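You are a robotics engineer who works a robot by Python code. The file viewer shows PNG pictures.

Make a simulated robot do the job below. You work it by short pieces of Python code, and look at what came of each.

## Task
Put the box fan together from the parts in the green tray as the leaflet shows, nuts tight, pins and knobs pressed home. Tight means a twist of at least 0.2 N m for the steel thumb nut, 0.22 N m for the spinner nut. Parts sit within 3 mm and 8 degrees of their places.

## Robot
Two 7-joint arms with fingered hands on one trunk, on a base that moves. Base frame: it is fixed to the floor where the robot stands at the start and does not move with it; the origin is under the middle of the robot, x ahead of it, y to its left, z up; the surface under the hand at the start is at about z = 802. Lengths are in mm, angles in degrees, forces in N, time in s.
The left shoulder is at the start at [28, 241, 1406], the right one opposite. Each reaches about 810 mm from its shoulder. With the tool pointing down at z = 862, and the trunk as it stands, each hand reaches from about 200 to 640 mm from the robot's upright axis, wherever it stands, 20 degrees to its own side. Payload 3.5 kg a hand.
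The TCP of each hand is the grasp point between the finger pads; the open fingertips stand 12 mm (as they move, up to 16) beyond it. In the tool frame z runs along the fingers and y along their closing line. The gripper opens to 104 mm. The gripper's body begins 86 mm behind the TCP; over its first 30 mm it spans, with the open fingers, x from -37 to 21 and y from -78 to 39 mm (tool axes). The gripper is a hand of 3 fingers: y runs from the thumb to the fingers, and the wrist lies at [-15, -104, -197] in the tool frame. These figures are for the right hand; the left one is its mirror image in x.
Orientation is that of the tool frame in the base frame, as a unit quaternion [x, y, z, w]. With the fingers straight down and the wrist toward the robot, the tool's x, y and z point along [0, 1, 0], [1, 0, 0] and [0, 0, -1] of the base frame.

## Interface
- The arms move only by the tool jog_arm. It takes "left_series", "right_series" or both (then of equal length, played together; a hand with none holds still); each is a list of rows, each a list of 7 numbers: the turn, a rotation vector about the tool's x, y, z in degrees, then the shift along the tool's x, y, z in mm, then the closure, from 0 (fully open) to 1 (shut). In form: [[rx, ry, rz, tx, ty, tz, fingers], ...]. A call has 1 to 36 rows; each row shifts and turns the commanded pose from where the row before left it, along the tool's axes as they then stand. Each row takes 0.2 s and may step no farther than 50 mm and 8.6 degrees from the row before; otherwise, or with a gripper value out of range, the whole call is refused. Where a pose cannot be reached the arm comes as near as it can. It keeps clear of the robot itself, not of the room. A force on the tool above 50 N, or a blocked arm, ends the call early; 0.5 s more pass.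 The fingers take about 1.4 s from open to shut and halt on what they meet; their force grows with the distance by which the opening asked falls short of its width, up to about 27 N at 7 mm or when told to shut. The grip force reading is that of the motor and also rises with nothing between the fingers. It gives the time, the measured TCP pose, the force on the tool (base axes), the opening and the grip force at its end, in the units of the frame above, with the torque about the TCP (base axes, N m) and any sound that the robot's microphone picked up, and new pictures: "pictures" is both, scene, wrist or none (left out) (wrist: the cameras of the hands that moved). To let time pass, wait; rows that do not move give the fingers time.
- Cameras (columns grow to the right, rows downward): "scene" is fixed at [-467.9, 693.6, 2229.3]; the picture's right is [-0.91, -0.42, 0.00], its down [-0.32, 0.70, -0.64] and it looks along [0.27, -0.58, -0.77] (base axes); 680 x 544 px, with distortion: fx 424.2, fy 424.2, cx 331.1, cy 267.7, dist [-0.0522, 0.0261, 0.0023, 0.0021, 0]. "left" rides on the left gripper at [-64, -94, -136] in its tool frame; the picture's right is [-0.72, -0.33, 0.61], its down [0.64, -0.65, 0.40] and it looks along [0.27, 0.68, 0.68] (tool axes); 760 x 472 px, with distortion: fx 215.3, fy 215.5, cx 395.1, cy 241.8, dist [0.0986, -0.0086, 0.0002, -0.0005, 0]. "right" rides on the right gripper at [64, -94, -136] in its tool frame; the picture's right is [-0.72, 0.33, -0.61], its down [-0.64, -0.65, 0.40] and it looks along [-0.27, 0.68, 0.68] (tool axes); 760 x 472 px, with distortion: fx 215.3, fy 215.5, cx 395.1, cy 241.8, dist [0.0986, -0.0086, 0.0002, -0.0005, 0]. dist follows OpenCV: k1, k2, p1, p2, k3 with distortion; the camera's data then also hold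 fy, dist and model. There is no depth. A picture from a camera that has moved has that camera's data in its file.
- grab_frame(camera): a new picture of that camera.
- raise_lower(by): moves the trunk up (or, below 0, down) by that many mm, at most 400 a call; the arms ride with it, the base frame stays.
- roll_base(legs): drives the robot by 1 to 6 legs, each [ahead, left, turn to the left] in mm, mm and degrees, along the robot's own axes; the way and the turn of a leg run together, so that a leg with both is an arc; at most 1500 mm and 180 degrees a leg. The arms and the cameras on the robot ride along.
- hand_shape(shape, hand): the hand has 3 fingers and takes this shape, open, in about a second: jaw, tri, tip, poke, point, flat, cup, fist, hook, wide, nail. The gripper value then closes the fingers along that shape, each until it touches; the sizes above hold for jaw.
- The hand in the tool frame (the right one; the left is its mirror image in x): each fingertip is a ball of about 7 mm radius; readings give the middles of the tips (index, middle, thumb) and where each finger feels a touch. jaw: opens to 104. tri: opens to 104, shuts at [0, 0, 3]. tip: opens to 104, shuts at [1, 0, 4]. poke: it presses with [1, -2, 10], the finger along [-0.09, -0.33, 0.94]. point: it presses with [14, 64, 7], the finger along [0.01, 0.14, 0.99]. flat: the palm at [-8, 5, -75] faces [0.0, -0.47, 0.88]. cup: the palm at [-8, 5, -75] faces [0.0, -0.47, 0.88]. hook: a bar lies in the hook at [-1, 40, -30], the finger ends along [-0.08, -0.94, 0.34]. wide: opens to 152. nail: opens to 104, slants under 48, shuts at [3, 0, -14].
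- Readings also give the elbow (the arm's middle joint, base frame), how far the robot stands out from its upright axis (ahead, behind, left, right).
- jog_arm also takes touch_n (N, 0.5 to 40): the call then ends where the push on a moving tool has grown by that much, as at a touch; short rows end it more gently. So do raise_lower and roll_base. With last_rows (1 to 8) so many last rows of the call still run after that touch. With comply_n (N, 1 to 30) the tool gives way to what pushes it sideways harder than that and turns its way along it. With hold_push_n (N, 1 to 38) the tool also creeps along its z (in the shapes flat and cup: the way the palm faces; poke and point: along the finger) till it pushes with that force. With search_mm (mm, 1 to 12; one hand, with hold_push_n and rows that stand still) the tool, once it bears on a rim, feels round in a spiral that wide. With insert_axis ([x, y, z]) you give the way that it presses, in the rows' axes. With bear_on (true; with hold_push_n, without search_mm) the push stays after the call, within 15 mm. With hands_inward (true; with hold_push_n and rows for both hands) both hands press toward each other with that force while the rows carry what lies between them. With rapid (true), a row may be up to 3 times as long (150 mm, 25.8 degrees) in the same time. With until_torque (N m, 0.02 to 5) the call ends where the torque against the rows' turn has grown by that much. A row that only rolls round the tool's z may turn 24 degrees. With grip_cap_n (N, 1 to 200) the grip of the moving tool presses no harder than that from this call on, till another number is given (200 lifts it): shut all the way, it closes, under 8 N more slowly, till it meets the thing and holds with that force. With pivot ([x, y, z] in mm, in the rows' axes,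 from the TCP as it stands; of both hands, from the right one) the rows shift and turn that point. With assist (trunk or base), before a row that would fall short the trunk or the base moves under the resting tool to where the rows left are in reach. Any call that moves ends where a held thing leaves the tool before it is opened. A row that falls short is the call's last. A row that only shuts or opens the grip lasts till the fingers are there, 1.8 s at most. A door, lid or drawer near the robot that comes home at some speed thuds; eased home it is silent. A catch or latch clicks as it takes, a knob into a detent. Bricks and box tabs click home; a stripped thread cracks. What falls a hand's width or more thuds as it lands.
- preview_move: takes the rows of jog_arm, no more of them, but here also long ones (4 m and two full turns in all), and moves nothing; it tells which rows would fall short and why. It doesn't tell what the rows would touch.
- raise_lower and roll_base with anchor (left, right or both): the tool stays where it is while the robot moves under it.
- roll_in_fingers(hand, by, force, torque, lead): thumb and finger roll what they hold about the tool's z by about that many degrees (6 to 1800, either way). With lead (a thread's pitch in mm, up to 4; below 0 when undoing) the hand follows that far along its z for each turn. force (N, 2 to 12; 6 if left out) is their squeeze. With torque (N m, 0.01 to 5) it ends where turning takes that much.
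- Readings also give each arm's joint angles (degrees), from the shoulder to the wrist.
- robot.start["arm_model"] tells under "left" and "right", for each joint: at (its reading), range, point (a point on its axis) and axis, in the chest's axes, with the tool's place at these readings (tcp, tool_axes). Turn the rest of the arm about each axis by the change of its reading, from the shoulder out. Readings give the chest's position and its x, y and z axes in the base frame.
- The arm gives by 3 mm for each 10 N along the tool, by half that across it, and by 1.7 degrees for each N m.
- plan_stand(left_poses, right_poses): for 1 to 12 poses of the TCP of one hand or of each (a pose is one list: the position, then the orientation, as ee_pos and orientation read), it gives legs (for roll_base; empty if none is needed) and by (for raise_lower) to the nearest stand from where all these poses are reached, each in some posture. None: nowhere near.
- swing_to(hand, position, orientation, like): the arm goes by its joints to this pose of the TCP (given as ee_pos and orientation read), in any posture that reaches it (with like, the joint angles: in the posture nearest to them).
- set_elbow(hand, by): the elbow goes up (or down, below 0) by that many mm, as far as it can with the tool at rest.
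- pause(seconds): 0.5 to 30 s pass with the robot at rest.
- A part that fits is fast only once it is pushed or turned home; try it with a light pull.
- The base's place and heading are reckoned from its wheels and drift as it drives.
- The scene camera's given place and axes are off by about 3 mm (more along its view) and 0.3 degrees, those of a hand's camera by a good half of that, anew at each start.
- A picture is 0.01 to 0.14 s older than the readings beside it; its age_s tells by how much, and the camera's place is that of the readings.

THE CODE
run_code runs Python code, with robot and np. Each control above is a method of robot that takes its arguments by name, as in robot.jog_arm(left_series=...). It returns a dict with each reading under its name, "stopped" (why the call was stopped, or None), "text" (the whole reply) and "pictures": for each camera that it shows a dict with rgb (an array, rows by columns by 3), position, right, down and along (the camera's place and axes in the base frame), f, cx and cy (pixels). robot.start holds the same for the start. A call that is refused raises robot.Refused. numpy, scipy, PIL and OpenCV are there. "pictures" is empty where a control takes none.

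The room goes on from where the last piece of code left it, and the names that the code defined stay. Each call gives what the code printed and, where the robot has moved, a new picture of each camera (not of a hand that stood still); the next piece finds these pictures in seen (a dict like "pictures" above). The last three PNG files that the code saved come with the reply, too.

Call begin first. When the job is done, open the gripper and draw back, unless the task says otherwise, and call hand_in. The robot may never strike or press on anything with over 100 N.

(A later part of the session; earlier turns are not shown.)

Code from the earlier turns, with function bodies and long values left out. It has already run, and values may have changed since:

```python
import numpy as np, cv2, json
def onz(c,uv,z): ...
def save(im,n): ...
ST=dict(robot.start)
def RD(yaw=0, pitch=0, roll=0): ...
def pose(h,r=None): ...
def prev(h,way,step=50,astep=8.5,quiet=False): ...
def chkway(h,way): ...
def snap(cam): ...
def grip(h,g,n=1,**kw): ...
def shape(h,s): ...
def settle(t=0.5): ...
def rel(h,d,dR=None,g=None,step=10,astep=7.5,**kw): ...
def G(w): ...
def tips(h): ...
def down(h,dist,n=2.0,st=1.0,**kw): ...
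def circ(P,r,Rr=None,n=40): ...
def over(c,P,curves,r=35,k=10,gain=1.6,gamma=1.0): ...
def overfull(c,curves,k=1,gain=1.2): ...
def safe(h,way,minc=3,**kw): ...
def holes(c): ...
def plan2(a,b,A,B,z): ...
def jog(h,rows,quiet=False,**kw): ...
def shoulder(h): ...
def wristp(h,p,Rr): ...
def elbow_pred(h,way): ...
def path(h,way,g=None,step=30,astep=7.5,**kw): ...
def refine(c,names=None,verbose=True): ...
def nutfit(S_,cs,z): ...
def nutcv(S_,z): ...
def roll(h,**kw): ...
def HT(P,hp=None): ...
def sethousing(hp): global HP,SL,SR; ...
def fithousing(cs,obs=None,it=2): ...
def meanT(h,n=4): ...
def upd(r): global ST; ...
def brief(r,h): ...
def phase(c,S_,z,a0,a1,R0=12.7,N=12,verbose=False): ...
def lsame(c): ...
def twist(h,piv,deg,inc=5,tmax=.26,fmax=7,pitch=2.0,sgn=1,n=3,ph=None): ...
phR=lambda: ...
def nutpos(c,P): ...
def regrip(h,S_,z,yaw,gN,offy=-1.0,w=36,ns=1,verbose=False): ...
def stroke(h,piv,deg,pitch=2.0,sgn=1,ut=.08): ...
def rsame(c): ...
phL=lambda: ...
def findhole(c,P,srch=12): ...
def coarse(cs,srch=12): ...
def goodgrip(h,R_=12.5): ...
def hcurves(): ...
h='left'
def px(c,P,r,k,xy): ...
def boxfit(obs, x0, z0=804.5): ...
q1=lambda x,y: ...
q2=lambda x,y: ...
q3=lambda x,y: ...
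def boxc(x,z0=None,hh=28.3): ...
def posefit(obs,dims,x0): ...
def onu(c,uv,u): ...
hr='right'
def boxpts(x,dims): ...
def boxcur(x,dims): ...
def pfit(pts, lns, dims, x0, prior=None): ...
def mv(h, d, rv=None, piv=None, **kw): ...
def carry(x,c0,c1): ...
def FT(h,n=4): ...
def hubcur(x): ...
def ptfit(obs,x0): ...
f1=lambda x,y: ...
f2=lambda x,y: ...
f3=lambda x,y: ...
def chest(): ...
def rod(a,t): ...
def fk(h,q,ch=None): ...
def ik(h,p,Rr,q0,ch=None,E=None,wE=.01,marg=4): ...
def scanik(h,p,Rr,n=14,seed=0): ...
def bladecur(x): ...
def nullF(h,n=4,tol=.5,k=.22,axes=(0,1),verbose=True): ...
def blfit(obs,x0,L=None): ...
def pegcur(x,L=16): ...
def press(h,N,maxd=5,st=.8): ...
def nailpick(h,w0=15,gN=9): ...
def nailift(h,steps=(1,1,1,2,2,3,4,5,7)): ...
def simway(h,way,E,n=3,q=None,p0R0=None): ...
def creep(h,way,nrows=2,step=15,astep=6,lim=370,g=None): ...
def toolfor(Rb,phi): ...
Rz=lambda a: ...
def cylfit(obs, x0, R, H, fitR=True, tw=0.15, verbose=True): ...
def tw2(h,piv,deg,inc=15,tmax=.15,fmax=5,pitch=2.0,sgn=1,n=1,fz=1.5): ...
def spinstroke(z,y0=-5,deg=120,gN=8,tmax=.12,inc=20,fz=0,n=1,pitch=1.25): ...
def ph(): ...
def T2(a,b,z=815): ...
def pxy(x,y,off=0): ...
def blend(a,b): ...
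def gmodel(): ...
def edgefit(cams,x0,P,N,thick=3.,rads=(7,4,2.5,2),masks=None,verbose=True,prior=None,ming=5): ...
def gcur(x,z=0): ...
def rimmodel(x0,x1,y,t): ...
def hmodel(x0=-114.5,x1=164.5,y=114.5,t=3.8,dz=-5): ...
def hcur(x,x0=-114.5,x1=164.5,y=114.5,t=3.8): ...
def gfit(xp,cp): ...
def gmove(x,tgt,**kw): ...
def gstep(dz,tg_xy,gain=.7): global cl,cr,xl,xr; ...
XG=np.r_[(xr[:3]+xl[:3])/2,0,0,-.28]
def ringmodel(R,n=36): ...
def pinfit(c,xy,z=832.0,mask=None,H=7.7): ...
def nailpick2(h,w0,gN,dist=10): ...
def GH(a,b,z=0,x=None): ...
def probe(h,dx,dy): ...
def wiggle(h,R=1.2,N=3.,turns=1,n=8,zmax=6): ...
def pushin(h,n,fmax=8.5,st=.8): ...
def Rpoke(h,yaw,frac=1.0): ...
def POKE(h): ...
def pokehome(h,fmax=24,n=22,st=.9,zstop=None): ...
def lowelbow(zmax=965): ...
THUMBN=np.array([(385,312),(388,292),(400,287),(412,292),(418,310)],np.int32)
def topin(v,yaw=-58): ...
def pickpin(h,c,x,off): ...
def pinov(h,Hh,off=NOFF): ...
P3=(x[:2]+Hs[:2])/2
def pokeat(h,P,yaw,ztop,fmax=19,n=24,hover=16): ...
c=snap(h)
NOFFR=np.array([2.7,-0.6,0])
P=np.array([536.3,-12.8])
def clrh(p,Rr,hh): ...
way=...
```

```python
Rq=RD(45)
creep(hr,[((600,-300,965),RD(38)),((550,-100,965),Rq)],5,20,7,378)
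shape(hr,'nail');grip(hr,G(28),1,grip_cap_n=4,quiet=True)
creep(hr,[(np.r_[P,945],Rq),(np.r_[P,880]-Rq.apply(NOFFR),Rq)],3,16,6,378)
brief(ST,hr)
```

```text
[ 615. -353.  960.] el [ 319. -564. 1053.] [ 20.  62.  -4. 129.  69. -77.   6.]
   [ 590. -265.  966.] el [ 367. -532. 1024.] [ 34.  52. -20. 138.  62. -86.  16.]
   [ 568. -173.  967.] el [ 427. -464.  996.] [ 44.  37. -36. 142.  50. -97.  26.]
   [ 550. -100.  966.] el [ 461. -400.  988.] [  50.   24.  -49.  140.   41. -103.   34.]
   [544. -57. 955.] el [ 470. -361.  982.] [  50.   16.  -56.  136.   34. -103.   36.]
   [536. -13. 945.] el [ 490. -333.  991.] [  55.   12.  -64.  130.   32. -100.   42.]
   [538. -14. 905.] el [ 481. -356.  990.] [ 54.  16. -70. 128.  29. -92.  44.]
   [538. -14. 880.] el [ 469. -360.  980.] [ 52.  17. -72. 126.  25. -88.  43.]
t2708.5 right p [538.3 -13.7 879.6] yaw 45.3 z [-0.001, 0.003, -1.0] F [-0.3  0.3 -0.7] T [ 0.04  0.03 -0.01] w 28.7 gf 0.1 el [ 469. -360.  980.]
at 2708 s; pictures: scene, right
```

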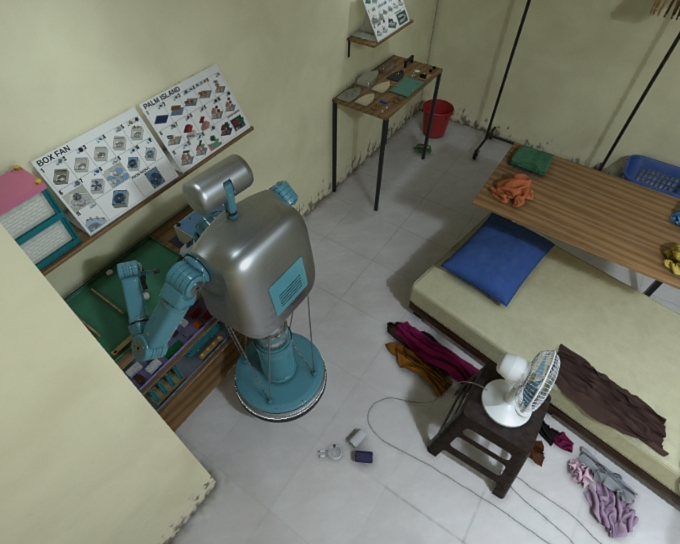

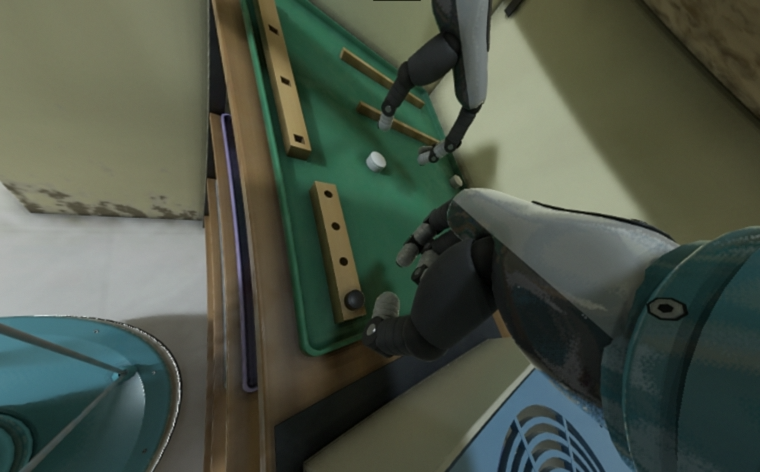

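```python
upd(robot.set_elbow(hand='right',by=70));brief(ST,hr)
creep(hr,[(np.r_[P,855]-Rq.apply(NOFFR),Rq),(np.r_[P,836]-Rq.apply(NOFFR),Rq)],2,12,6,378)
settle(.6);c=snap(hr)
print(type(THUMBN),getattr(THUMBN,'shape',None),THUMBN if not hasattr(THUMBN,'shape') or THUMBN.size<60 else '')
x=pinfit(c,P,mask=None)
save(over(c,x[:3],[circ(x[:3],8.5),circ(x[:3]-[0,0,7.7],8.5)],30,12,1.8),'a.png')
brief(ST,hr);tips(hr)
```

```text
t2709.5 right p [538.  -13.8 879.4] yaw 45.1 z [-0.002, 0.001, -1.0] F [ 0.9 -0.4  0.3] T [-0.02 -0.01  0.01] w 28.7 gf 0.1 el [ 517. -372. 1049.]  
   [539. -15. 864.] el [ 514. -378. 1042.] [ 68.  20. -90. 125.  29. -77.  59.]
   [538. -16. 845.] el [ 508. -378. 1029.] [ 66.  20. -92. 123.  26. -75.  59.]
   [540. -15. 836.] el [ 505. -377. 1025.] [ 65.  21. -92. 122.  25. -74.  59.]
<class 'numpy.ndarray'> (5, 2) [[385 312]
 [388 292]
 [400 287]
 [412 292]
 [418 310]]
fit [536.33 -14.55 832.  ] rot [-0.  0.  0.] n [47] med 0.34
t2712.5 right p [539.4 -15.3 835.6] yaw 45.2 z [0.001, 0.002, -1.0] F [-0.3 -0.2 -0.2] T [0.01 0.   0.03] w 28.7 gf 0.0 el [ 505. -377. 1025.]  
  tips [[2.1, 21.1, -14.1], [-9.2, -4.8, -47.4], [1.6, -21.7, -14.9]]
at 2713 s; pictures: scene, right, a.png
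```

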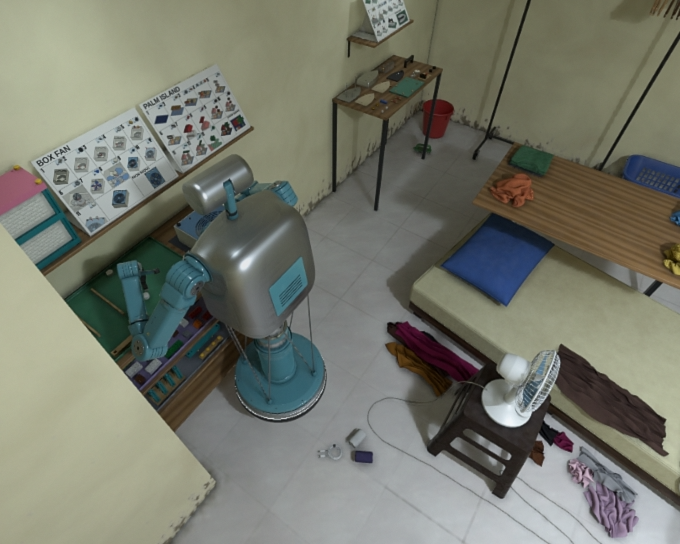

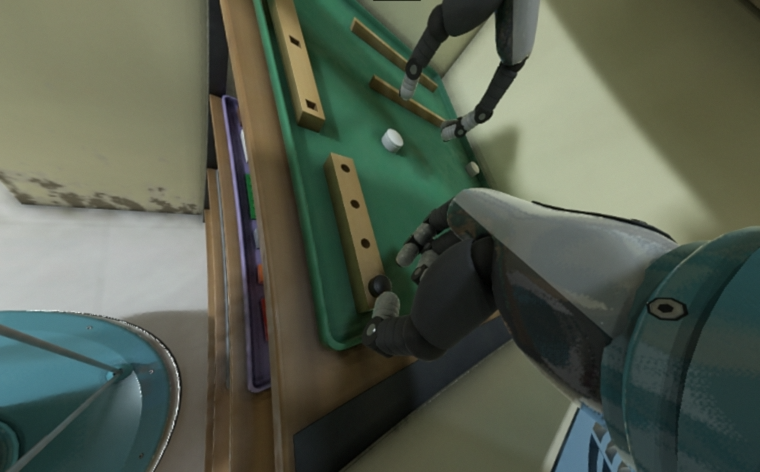

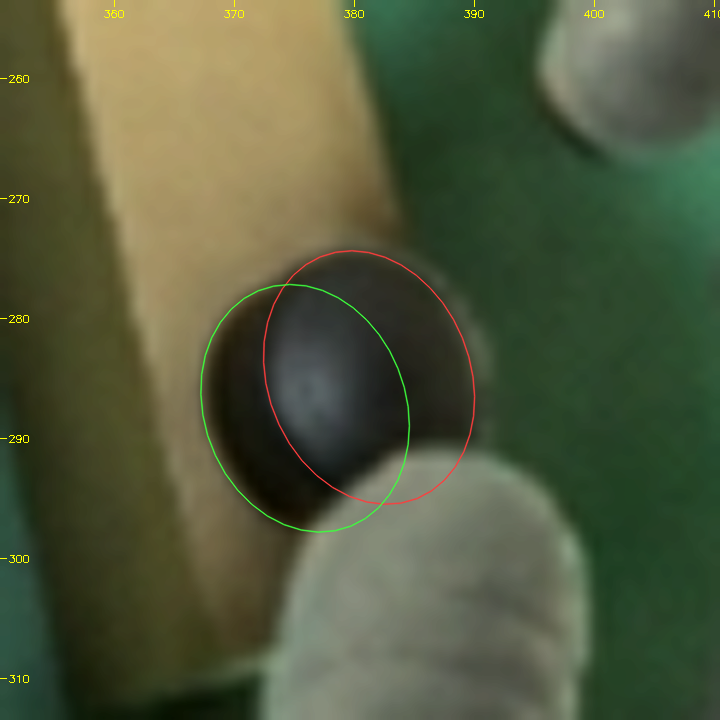

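```python
NOFFR=np.array([2.3,-0.6,0]);x[:2]=[536.5,-14.2]
ok=pickpin(hr,c,x,NOFFR);print(ok)
Hh=GH(148,-98);print(Hh)
for yw in (25,15,5,-5,-15):
    Rq=RD(yw)
    way=[((540,-20,940),RD(45)),((570,-120,950),RD(38)),((660,-300,945),Rq),(np.r_[Hh[:2],928]-Rq.apply(NOFFR),Rq),(np.r_[Hh[:2],895]-Rq.apply(NOFFR),Rq)]
    print(yw,prev(hr,way),chkway(hr,way))
```

```text
[ -0.93  -0.13 -11.56]
t2717.9 right p [537.9 -15.1 818.1] yaw 45.2 z [-0.001, 0.003, -1.0] F [ 0.3 -1.8  2.1] T [ 0.02 -0.01 -0.03] w 23.6 gf 0.0 el [ 502. -377. 1019.] touch [[6.1, 14.7, -7.1], None, None] STOP:stopped in row 14 (right hand): the force on the tool changed by as much as was asked; the commanded pose now 
t2719.8 right p [537.8 -15.  818. ] yaw 45.2 z [-0.001, 0.003, -1.0] F [0.  0.1 1.1] T [-0.01 -0.02 -0.01] w 13.9 gf 3.8 el [ 502. -377. 1019.] touch [[3.5, 9.1, -12.0], None, [2.9, -9.1, -15.2]] 
  tips [[3.3, 14.1, -13.3], [-9.3, -3.5, -53.4], [4.0, -15.7, -15.1]]
   F [0.22 0.18 0.72] p [538.1 -15.2 818.1]
t2721.1 right p [538.  -15.  818.4] yaw 45.2 z [-0.001, 0.003, -1.0] F [ 0.1 -0.4  0.6] T [0.01 0.01 0.02] w 12.7 gf 7.1 el [ 502. -377. 1019.] touch [[2.1, 8.6, -10.9], None, [1.8, -9.2, -13.2]] 
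  tips [[2.9, 12.9, -13.6], [-8.9, -3.4, -58.0], [4.0, -15.7, -15.1]]
   F [-0.17 -0.12  1.  ] p [538.  -15.  818.4]
   z 818.8 F [ 0.2  0.4 -0.6] w 12.2 [[1.9, 8.7, -12.1], None, [1.9, -9.0, -13.2]]
   z 821.1 F [ 0.4  0.1 -0.1] w 12.2 [[2.2, 8.2, -11.8], None, [0.8, -9.2, -13.1]]
   z 825.8 F [-0.4 -0.1 -0.1] w 11.6 [[1.9, 8.1, -11.3], None, [2.8, -11.3, -14.4]]
   z 832.4 F [-0.1  0.   0.3] w 11.5 [[1.5, 7.8, -11.4], None, [2.7, -10.2, -14.1]]
   z 838.8 F [ 0.3  0.1 -0.3] w 11.3 [[1.6, 8.7, -10.3], None, [3.3, -9.7, -12.3]]
   z 848.3 F [ 0.2  0.3 -0.2] w 11.3 [[1.7, 7.8, -11.3], None, [2.6, -10.4, -12.7]]
  tips [[2.9, 12.9, -13.6], [-8.5, -1.5, -58.2], [4.0, -15.7, -15.1]]
True
[ 748.85 -323.79  901.2 ]
25 True 3.5526662215955866
15 True 12.550897928136123
5 True 18.650474403272028
-5 True 20.925413771951007
-15 True 21.17644729589366
at 2731 s; pictures: scene, right, a.png
```

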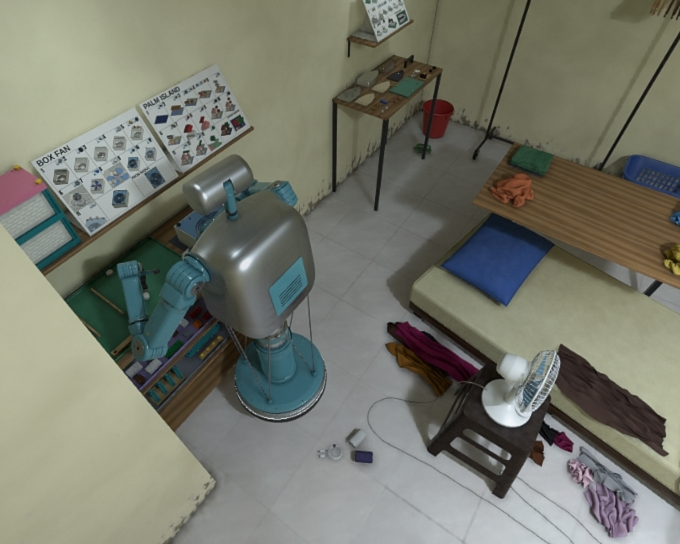

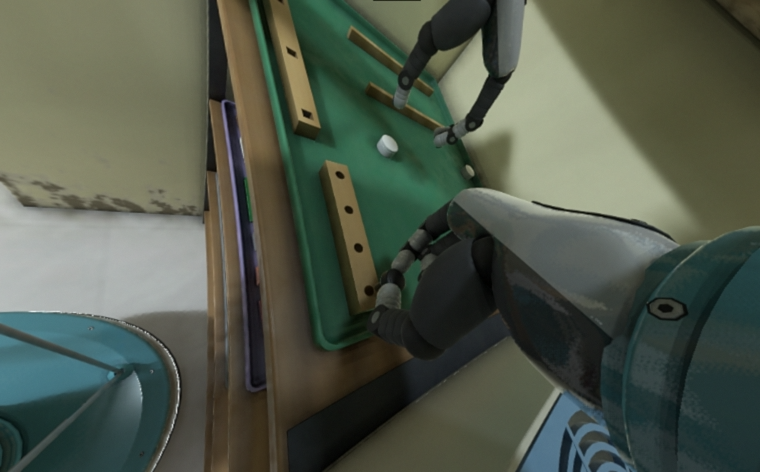

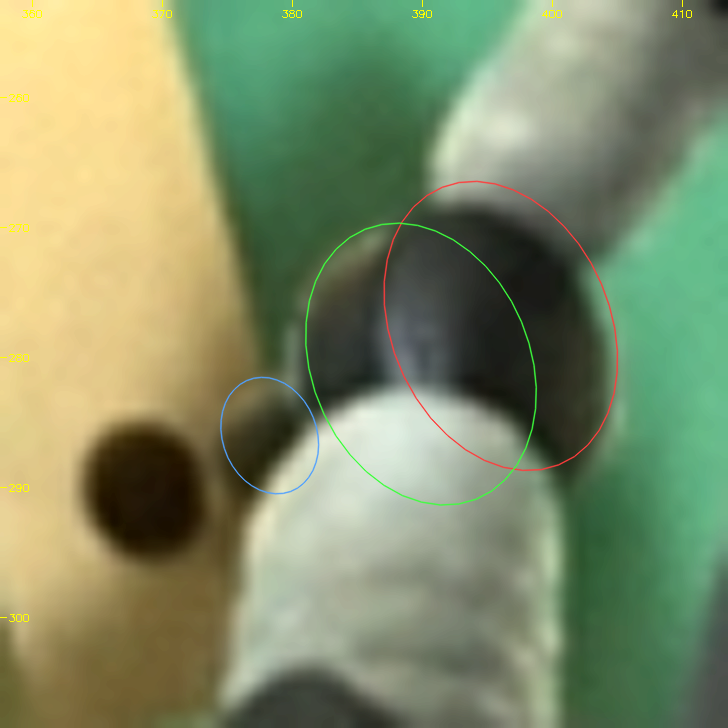

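```python
c=snap(hr);pt,Rt=c['tool']
print(Rt.inv().apply(onz(c,(395.7,279.2),pt[2]+14.5)-pt),Rt.inv().apply(onz(c,(378.4,288),pt[2]-10)-pt))
OFF4=Rt.inv().apply(onz(c,(378.4,287.8),pt[2]-10)-pt);OFF4[2]=0
Rq=RD(5)
way=[((540,-16,945),RD(45)),((570,-120,955),RD(38)),((660,-300,945),Rq),(np.r_[Hh[:2],927]-Rq.apply(OFF4),Rq)]
print(prev(hr,way),chkway(hr,way))
creep(hr,way,5,16,6,378)
settle(.6);c=pinov(hr,Hh,OFF4)
save(overfull(c,gcur(XG),2),'b.png')
```

```text
[  2.09  -2.27 -14.5 ] [ 1.13 -1.74 10.  ]
True 17.75437910465655
   [538. -16. 917.] el [ 528. -372. 1062.] [ 73.  19. -85. 129.  37. -83.  60.]
   [550. -61. 949.] el [ 520. -412. 1085.] [ 76.  27. -79. 135.  43. -86.  59.]
   [ 575. -133.  954.] el [ 486. -482. 1098.] [ 75.  42. -75. 139.  47. -81.  57.]
   [ 609. -204.  950.] el [ 449. -524. 1110.] [ 73.  53. -72. 138.  46. -79.  58.]
   [ 645. -272.  945.] el [ 412. -552. 1124.] [ 72.  62. -71. 132.  47. -76.  60.]
   [ 704. -312.  934.] el [ 419. -546. 1122.] [ 72.  60. -69. 118.  48. -71.  54.]
   [ 749. -325.  927.] el [ 437. -534. 1120.] [ 74.  56. -71. 106.  51. -66.  48.]
pin tip [ 746.8 -323.4  916.5] hole [ 748.8 -323.8  901.2]
at 2741 s; pictures: scene, right, a.png, b.png
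```

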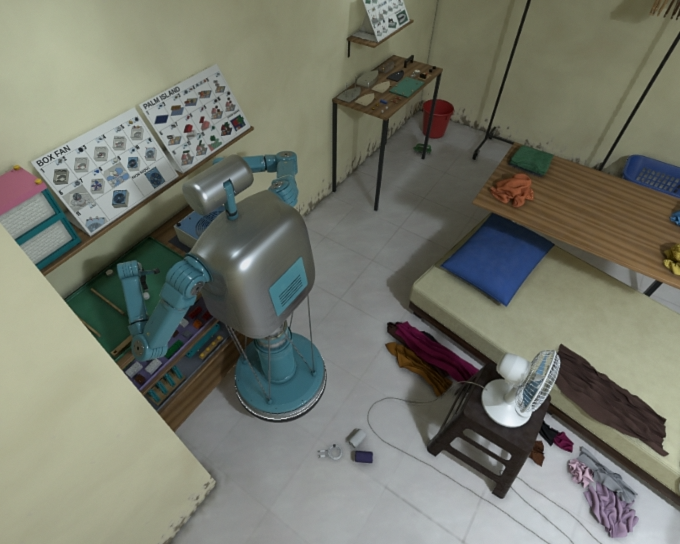

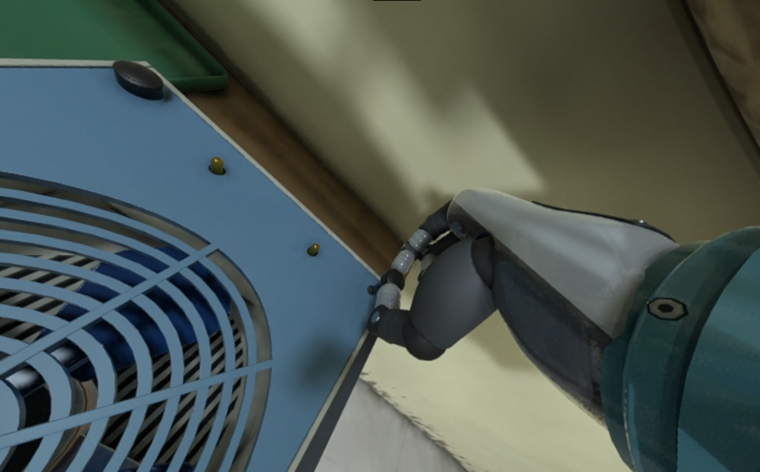

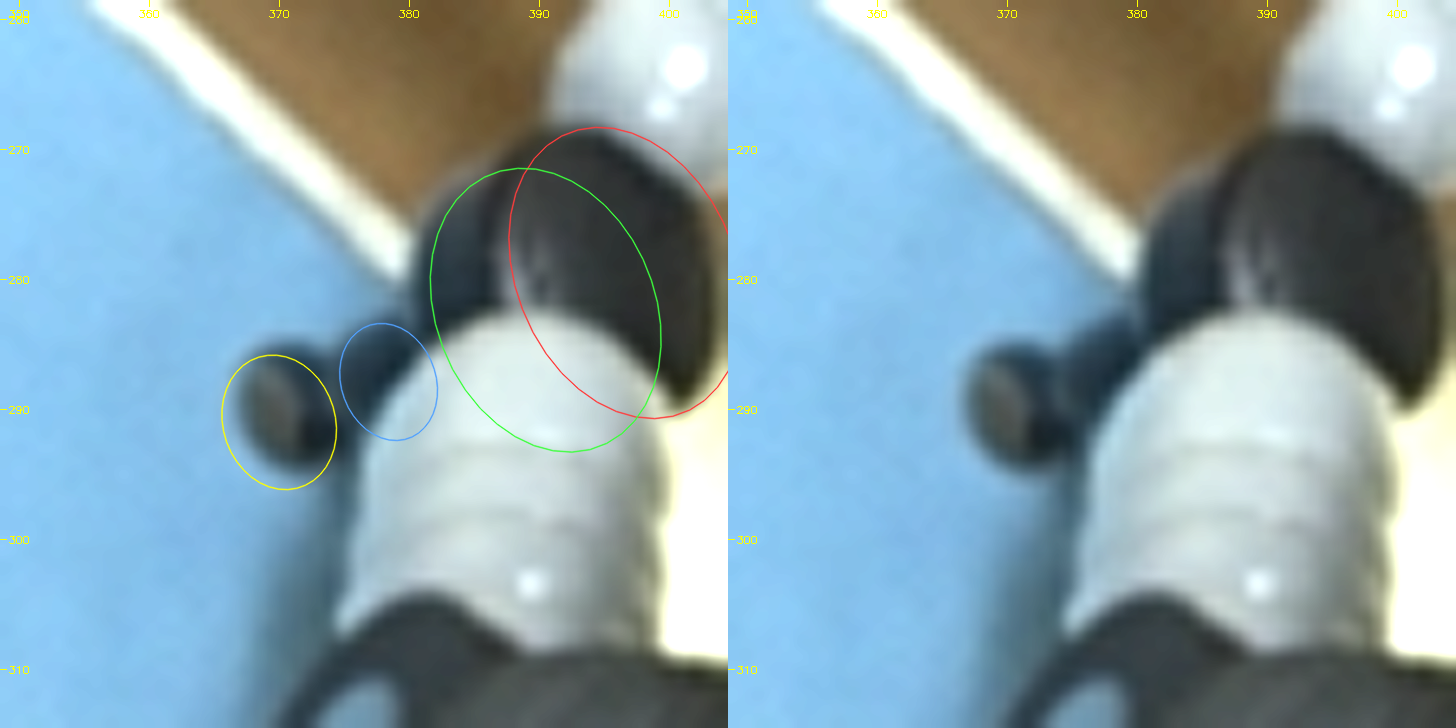

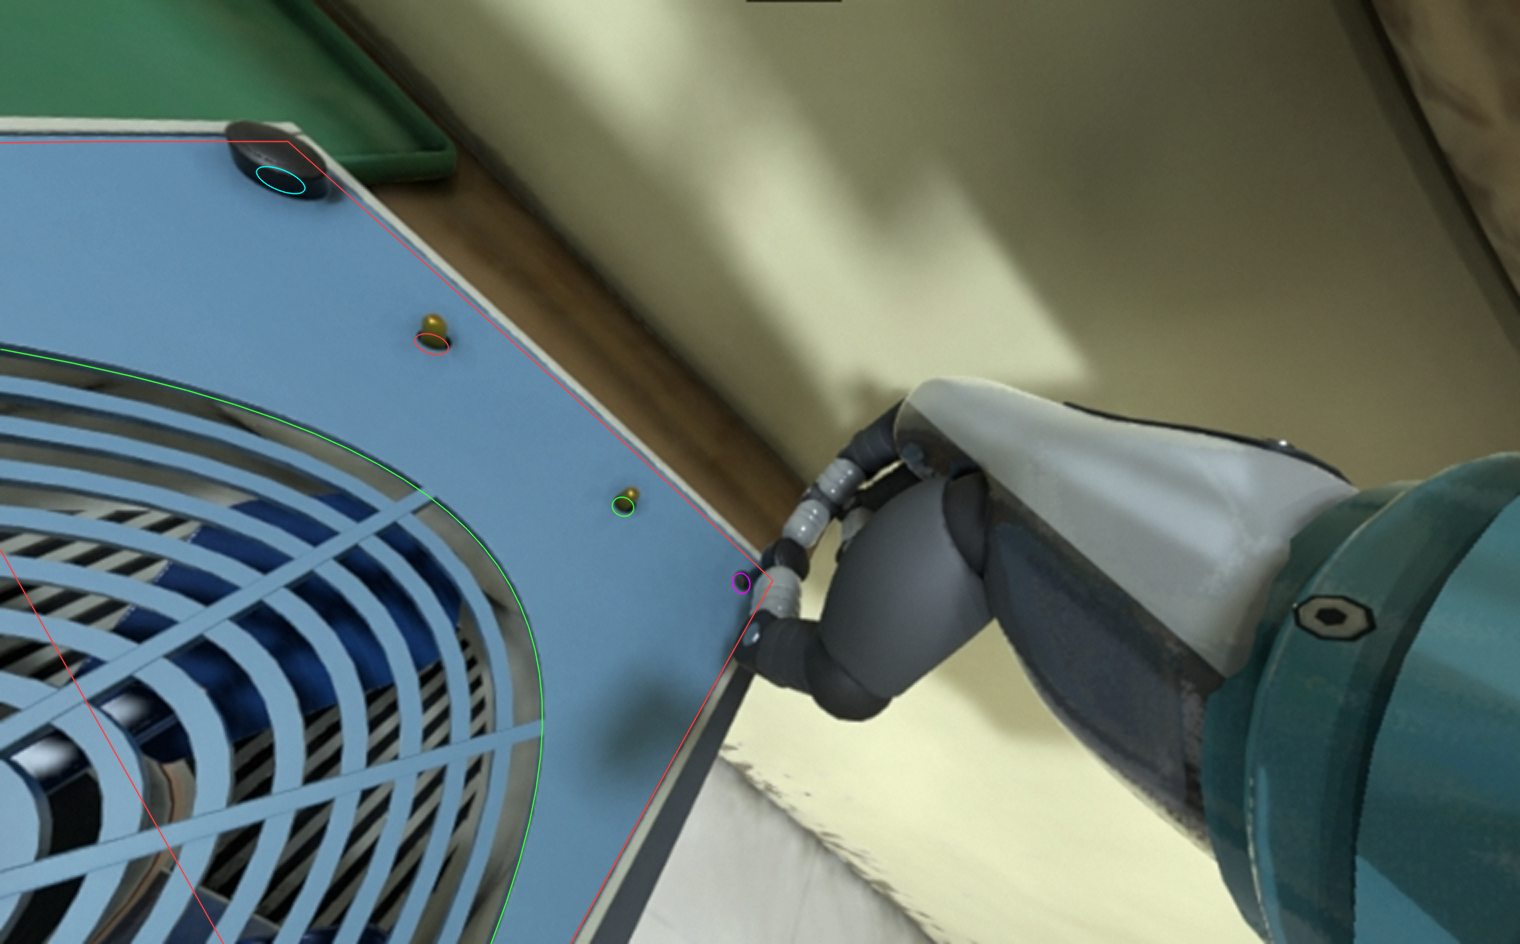

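```python
Hs=onz(c,(371.2,289.8),901.2);print(Hs)
OFF4=np.array([1.6,-1.7,0])
pt,Rt=c['tool'];d=np.r_[Hs[:2],919.5]-Rt.apply(OFF4)-pt;print(d)
rel(hr,d,step=3);settle(.6);c=pinov(hr,Hs,OFF4)
```

```text
[ 750.46 -324.2   901.2 ]
[ 3.79 -1.17 -6.96]
t2741.6 right p [ 751.5 -324.2  918.7] yaw 4.9 z [-0.002, 0.001, -1.0] F [-0.1 -0.1 -0.3] T [ 0.01 -0.02  0.  ] w 11.3 gf 6.9 el [ 436. -537. 1115.] touch [[1.9, 7.8, -10.4], None, [3.2, -10.4, -12.5]] 
pin tip [ 749.7 -322.8  909. ] hole [ 750.5 -324.2  901.2]
at 2742 s; pictures: scene, right, a.png
```

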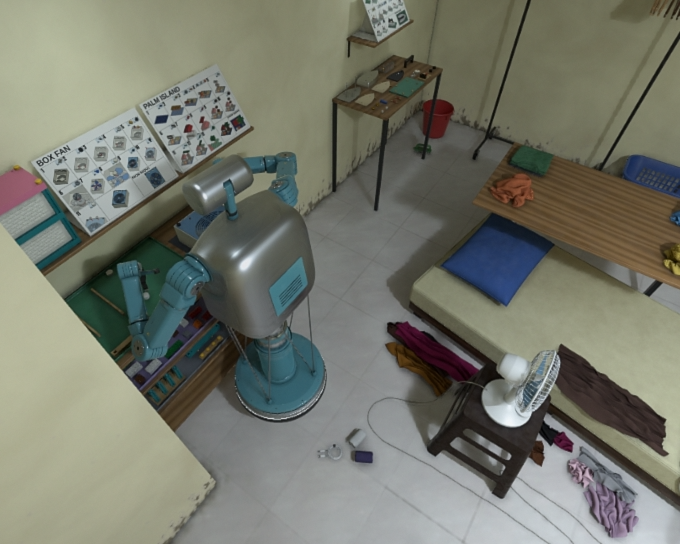

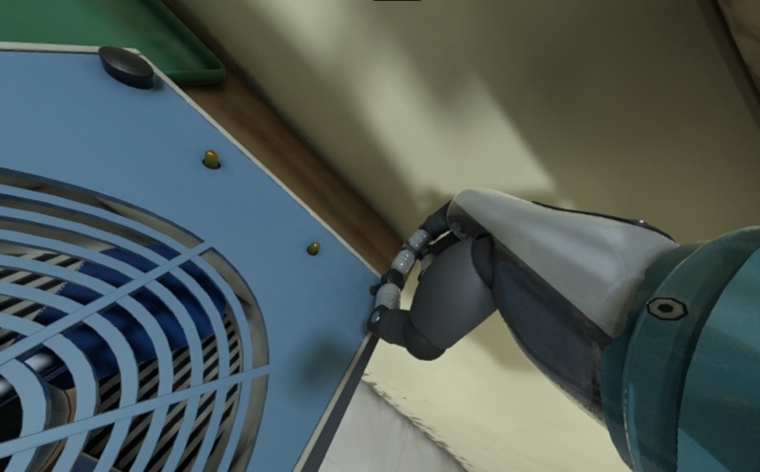

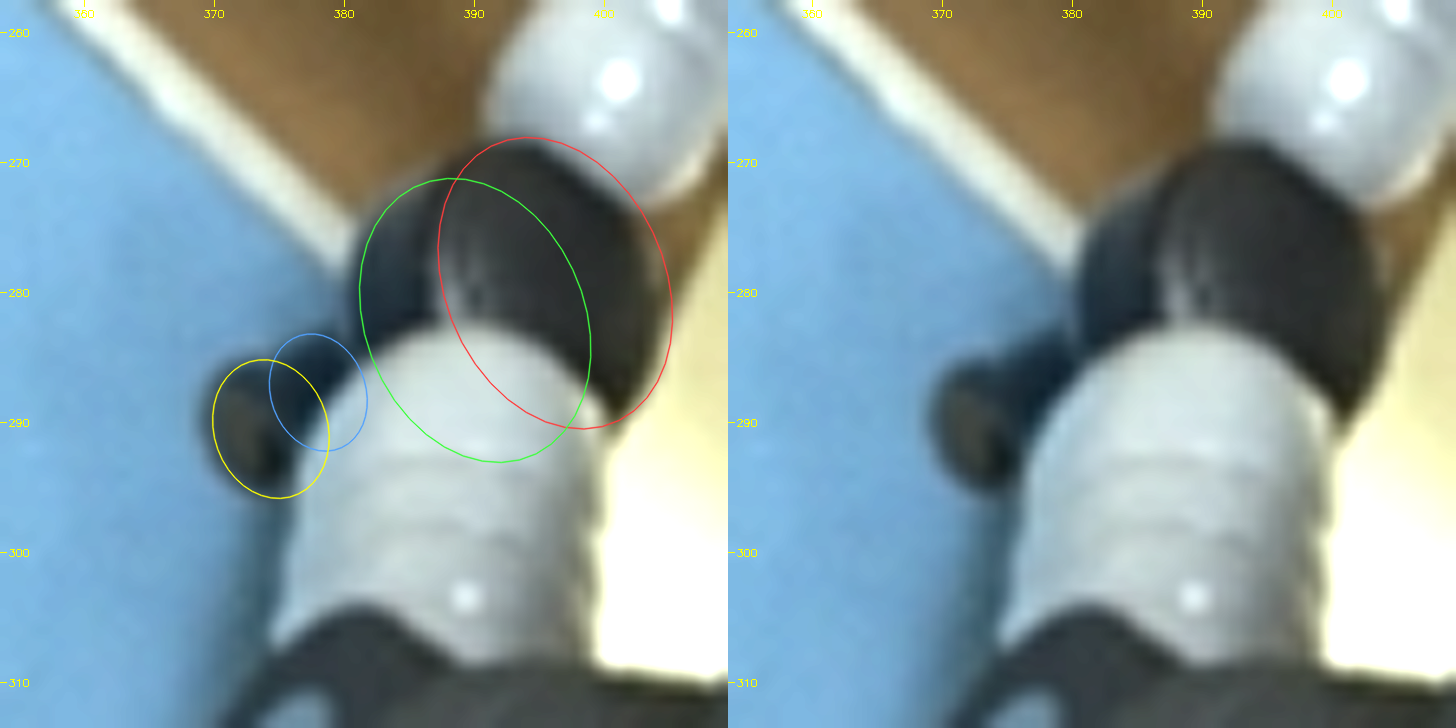

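```python
Hs2=onz(c,(373.5,290.2),901.2);pt,Rt=c['tool'];d=Hs2-(pt+Rt.apply(OFF4));print(Hs2,d)
rel(hr,[d[0],d[1],-1.5],quiet=True)
down(hr,16,1.8,.8)
F=pushin(hr,4,fmax=2.5)
c=snap(hr);save(over(c,Hs2+[0,0,10],[circ(Hs2,4.5)],28,13,2.0),'b.png')
```

```text
[ 750.04 -323.44  901.2 ] [  0.32  -0.58 -17.82]
t2745.6 right p [ 752.3 -326.1  910.4] yaw 4.9 z [-0.002, 0.001, -1.0] F [-1.4  0.5  0. ] T [-0.05  0.    0.  ] w 12.0 gf 6.7 el [ 437. -534. 1112.] touch [[2.0, 7.0, -10.2], None, [2.2, -10.1, -12.9]] STOP:stopped in row 12 (right hand): the force on the tool changed by as much as was asked; the commanded pose now 
  F [-0.5 -0.1  1.7] [ 752.3 -326.1  910.1] 12.1 7.0 [[2.3, 7.0, -11.6], None, [1.7, -9.5, -13.8]]
  F [ 0.  -0.5  1.9] [ 752.1 -326.5  909.5] 12.1 7.2 [[1.3, 7.8, -12.0], None, [1.9, -10.0, -12.4]]
  F [-0.1 -0.9  1.9] [ 752.  -326.5  909.2] 12.1 6.8 [[2.2, 7.7, -12.4], None, [1.6, -10.2, -11.6]]
  F [-0.2 -0.4  3.3] [ 751.7 -326.5  908.4] 12.2 7.3 [[2.3, 8.1, -12.3], None, [1.8, -9.7, -11.4]]
at 2750 s; pictures: scene, right, b.png
```

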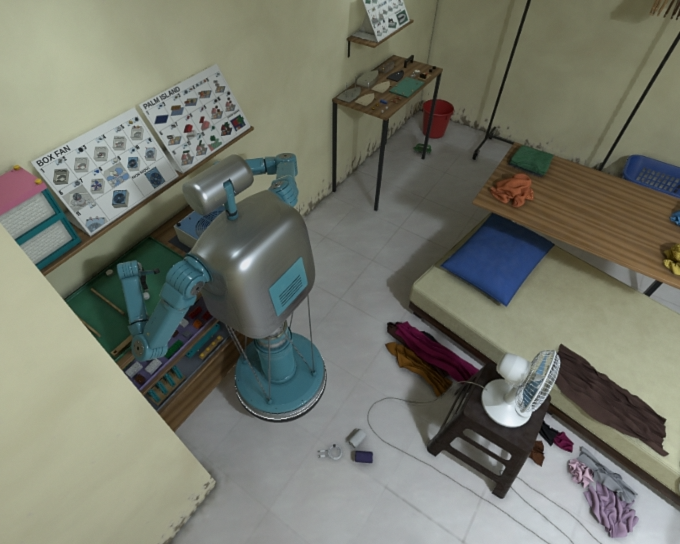

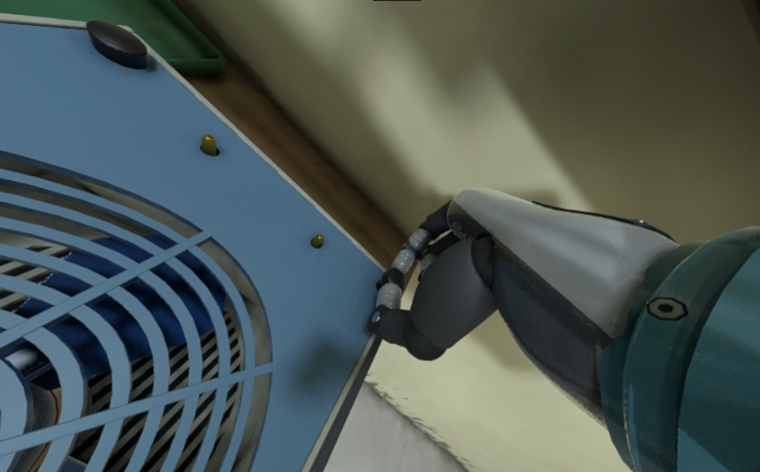

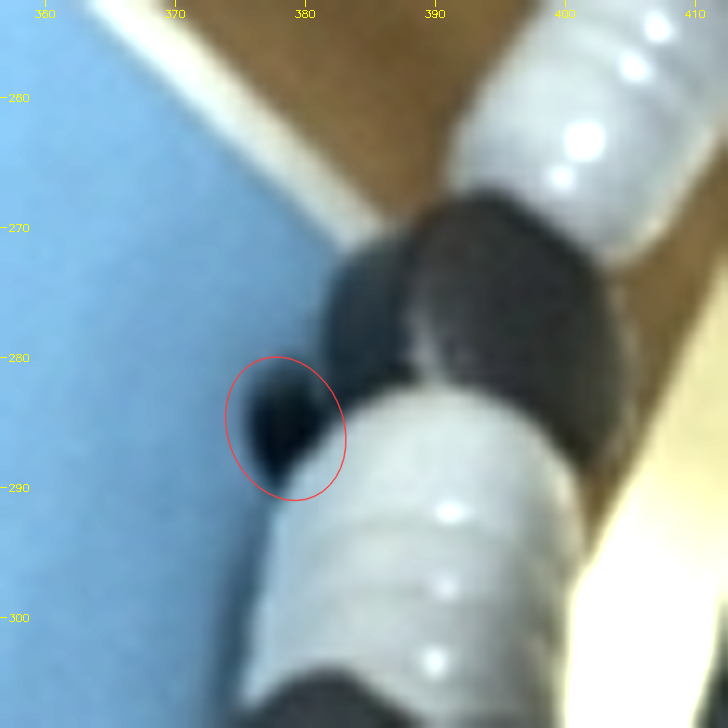

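```python
grip(hr,1.0,2,grip_cap_n=11)
F=pushin(hr,12,fmax=6.5)
c=snap(hr);save(over(c,Hs2+[0,0,10],[circ(Hs2,4.5)],28,13,2.0),'b.png')
```

```text
t2750.0 right p [ 751.5 -326.5  908.3] yaw 5.0 z [-0.003, -0.0, -1.0] F [-0.5 -0.9  3.2] T [0.01 0.   0.02] w 12.2 gf 11.1 el [ 433. -533. 1110.] touch [[2.2, 7.8, -11.5], None, [2.0, -11.0, -11.0]] 
  F [-1.6 -1.   3.9] [ 751.8 -326.4  906.9] 12.2 11.3 [[1.7, 8.3, -11.2], None, [1.9, -10.2, -11.1]]
  F [-1.9 -1.1  4.1] [ 751.8 -326.4  906.9] 12.2 11.1 [[2.3, 8.2, -11.3], None, [2.3, -10.1, -11.4]]
  F [-0.5 -0.7  5. ] [ 750.4 -326.5  907.2] 12.2 10.9 [[1.8, 7.2, -11.0], None, [2.1, -10.0, -11.5]]
  F [-1.6 -1.2  3.4] [ 750.9 -325.7  905. ] 12.5 11.3 [[0.9, 8.6, -10.4], None, [1.4, -10.4, -11.0]]
  F [-2.3 -0.7  3.5] [ 751.  -326.6  904.3] 12.5 11.5 [[2.2, 7.8, -11.4], None, [2.4, -9.8, -10.6]]
  F [-1.5 -0.5  3.4] [ 751.  -327.6  902.5] 12.5 11.1 [[2.5, 7.7, -11.2], None, [2.6, -9.7, -11.2]]
  F [-2.1 -1.   3.9] [ 751.1 -327.8  903.1] 12.5 11.1 [[1.5, 8.4, -11.3], None, [2.0, -9.9, -11.0]]
  F [-1.6 -0.5  3.9] [ 751.1 -328.   903. ] 12.5 10.8 [[2.6, 8.0, -11.0], None, [1.8, -9.7, -10.9]]
  F [-1.  -0.   4.3] [ 751.1 -328.   903. ] 12.5 11.3 [[1.8, 8.3, -11.4], None, [2.0, -9.7, -11.6]]
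  F [-4.  -0.5  5.7] [ 751.2 -327.9  902.6] 12.2 11.5 [[1.9, 8.0, -11.1], None, [2.0, -10.1, -10.6]]
at 2759 s; pictures: scene, right, b.png
```

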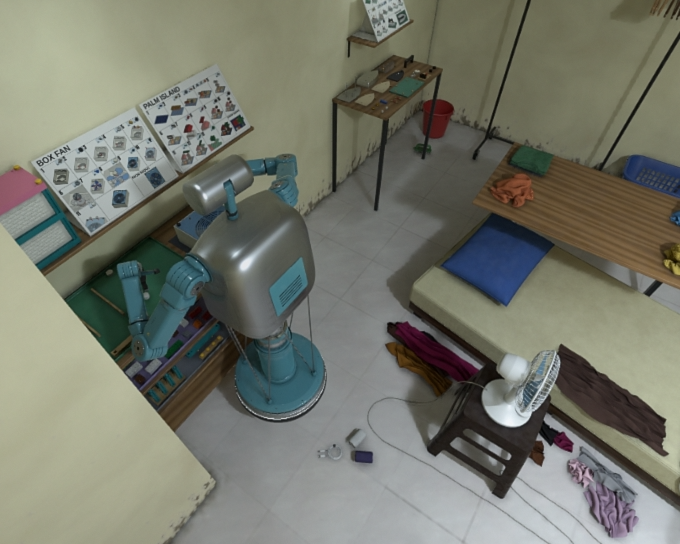

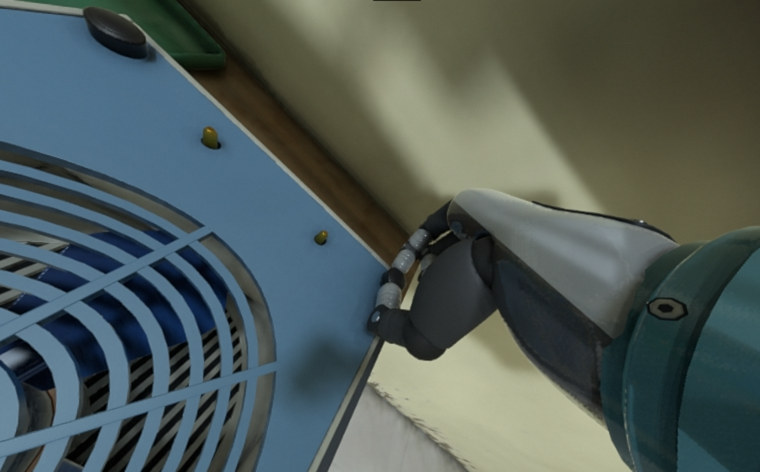

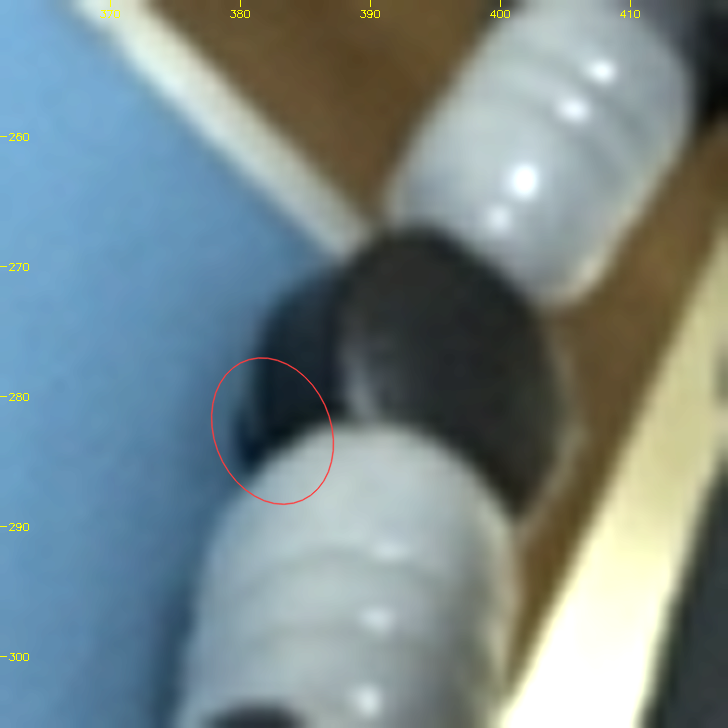

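```python
nullF(hr,4,tol=.9)
F=pushin(hr,4,fmax=6.5)
rel(hr,[0,0,2.4],step=2.5,quiet=True)
grip(hr,G(28),2);rel(hr,[0,0,30],step=8)
p,Rr=pose(hr)
safe(hr,[(p+[-20,-4,14],None)],step=8)
settle(.6);c=snap(hr)
x=pinfit(c,Hs2[:2],z=914.5,mask=None);print(x)
save(over(c,Hs2+[0,0,8],[circ(x[:3],8.5),circ(x[:3]-[0,0,7.7],8.5)],28,13,1.8),'a.png')
```

```text
F [-3.85 -0.63  5.81] p [ 751.6 -325.6  901.1]
   F [-0.95 -0.3   5.89] p [ 751.4 -325.3  900.9]
   F [-1.21 -0.56  5.54] p [ 751.5 -325.3  900.9]
   F [-1.07 -0.52  5.8 ] p [ 751.5 -325.3  900.9]
  F [ 0.5 -0.4  5.9] [ 751.3 -325.3  900.7] 12.3 11.4 [[2.0, 8.4, -11.0], None, [2.1, -9.5, -10.7]]
  F [-1.  -0.5  7. ] [ 750.7 -325.6  900.6] 12.4 10.6 [[2.0, 8.0, -11.3], None, [1.9, -9.5, -10.9]]
t2766.6 right p [ 751.6 -326.8  898.7] yaw 4.8 z [-0.003, -0.0, -1.0] F [-0.2 -0.   0.8] T [ 0.   -0.02 -0.01] w 27.2 gf 0.0 el [ 437. -533. 1109.]  
t2767.9 right p [ 751.3 -326.5  928.6] yaw 4.9 z [-0.003, -0.0, -1.0] F [ 0.1  0.1 -0.1] T [0.   0.03 0.01] w 27.2 gf 0.1 el [ 438. -536. 1118.]  
t2769.1 right p [ 729.9 -329.8  943.7] yaw 4.9 z [-0.002, 0.001, -1.0] F [0.2 0.  0.3] T [0.02 0.   0.01] w 27.2 gf 0.0 el [ 423. -546. 1123.]  
fit [ 750.39 -323.8   914.5 ] rot [0. 0. 0.] n [48] med 0.06
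[ 750.39 -323.8   914.5     0.      0.      0.  ]
at 2770 s; pictures: scene, right, a.png
```

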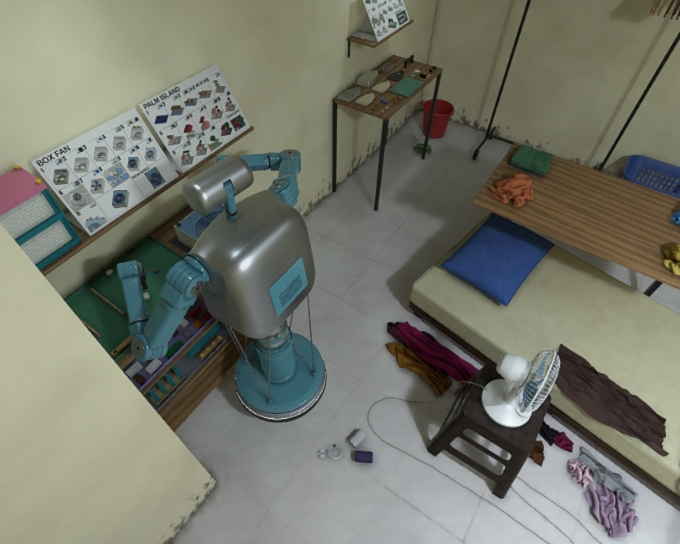

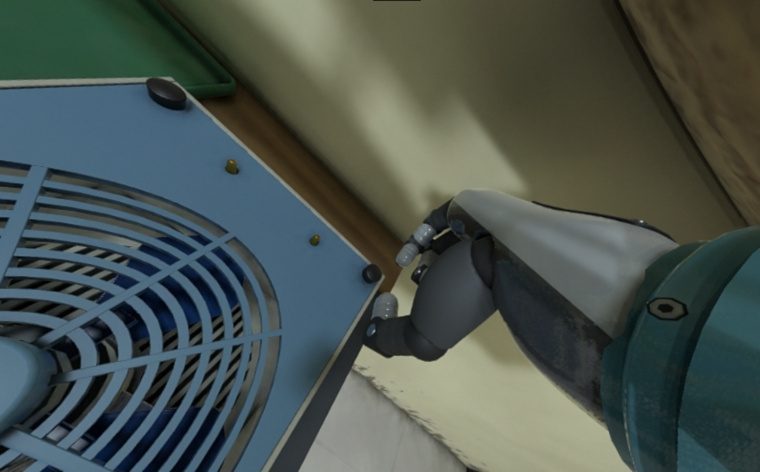

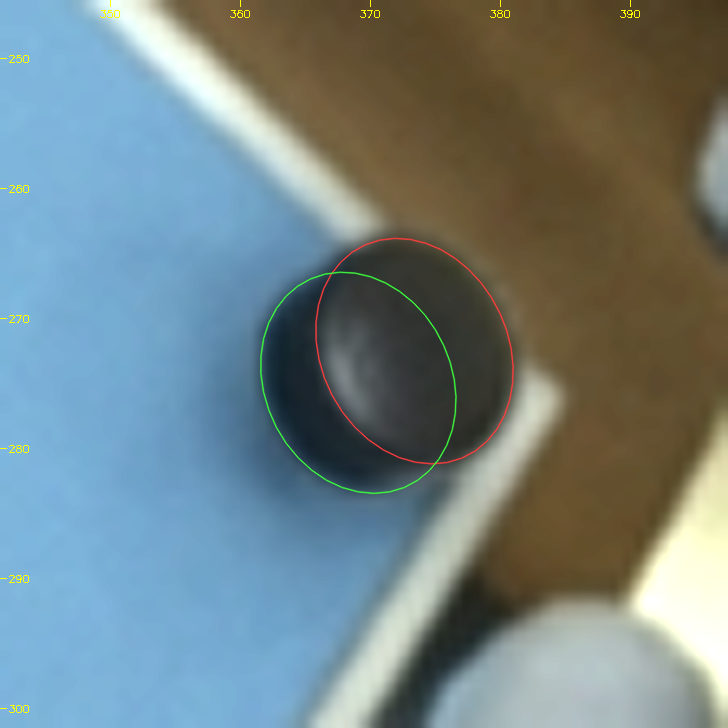

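```python
def pokeat(h,P,yaw,ztop,bias=1.3,hover=16):
    Rq=Rpoke(h,yaw);P=np.array(P[:2])+bias*np.array([np.cos(np.radians(yaw)),np.sin(np.radians(yaw))])
    way=[(np.r_[P,ztop+hover+10]-Rq.apply(POKE(h)),Rq),(np.r_[P,ztop+hover]-Rq.apply(POKE(h)),Rq)]
    safe(h,way,step=8,astep=5)
    p,Rr=pose(h);d=np.r_[P,ztop+5.5]-Rr.apply(POKE(h))-p;print(d);rel(h,d,step=4)
    settle(.6);c=snap(h);tips(h);return c
P4=x[:2].copy()
shape(hr,'poke')
c=pokeat(hr,P4,10,914.5)
save(over(c,np.r_[P4,915],[circ(np.r_[P4,914.5],8.5)],28,13,1.8),'a.png')
p,Rr=pose(hr);e=(p+Rr.apply(POKE(hr)))[:2]-P4;print(e)
if np.hypot(*e)<3:
    down(hr,9,2.5,.8);hist=pokehome(hr,fmax=6,n=8)
    c=snap(hr);save(over(c,np.r_[P4,912],[circ(np.r_[P4,914],8.5),circ(np.r_[P4,901.3],8.5)],28,13,1.8),'b.png')
```

```text
t2773.1 right p [ 752.1 -326.7  940.8] yaw 9.0 z [0.313, 0.147, -0.938] F [-0.7  0.2 -0.8] T [-0.   -0.03  0.  ] w 0.0 gf 0.0 el [ 385. -568. 1110.]  
[ -1.54   0.98 -10.84]
t2774.2 right p [ 750.3 -324.6  928.7] yaw 8.9 z [0.314, 0.148, -0.938] F [-0.1 -0.7  0.4] T [ 0.04 -0.04  0.04] w 0.0 gf 0.2 el [ 381. -565. 1102.]  
  tips [[2.1, 0.2, 3.2], [-9.0, -4.4, -47.4], [6.1, -2.7, -41.3]]
[0.85 1.24]
t2776.9 right p [ 749.7 -325.5  925.6] yaw 8.9 z [0.314, 0.148, -0.938] F [-0.4 -0.3  1.1] T [ 0.01 -0.03  0.  ] w 0.0 gf 0.1 el [ 382. -565. 1103.] touch [[1.1, 0.5, 8.9], None, None] STOP:stopped in row 8 (right hand): the force on the tool changed by as much as was asked; the commanded pose now l
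  F [-0.1  0.7  2. ] tcp [ 749.9 -325.7  925.3] tip [ 752.3 -323.6  922.7] [[0.9, 1.0, 9.2], None, None]
  F [0.  0.2 2.5] tcp [ 749.9 -325.7  925.3] tip [ 752.3 -323.6  922.7] [[0.6, 1.2, 9.5], None, None]
  F [-0.5  0.3  3.8] tcp [ 750.1 -325.9  925.2] tip [ 752.6 -323.7  922.6] [[1.6, 2.0, 10.1], None, None]
  F [-0.8  0.1  5.5] tcp [ 751.5 -324.5  926.1] tip [ 752.3 -321.4  923.5] [[1.3, 2.5, 10.5], None, None]
  F [-1.  -0.4  7.1] tcp [ 751.4 -324.3  925.9] tip [ 752.8 -321.5  923.4] [[-0.2, 2.0, 9.2], None, None]
at 2781 s; pictures: scene, right, a.png, b.png
```

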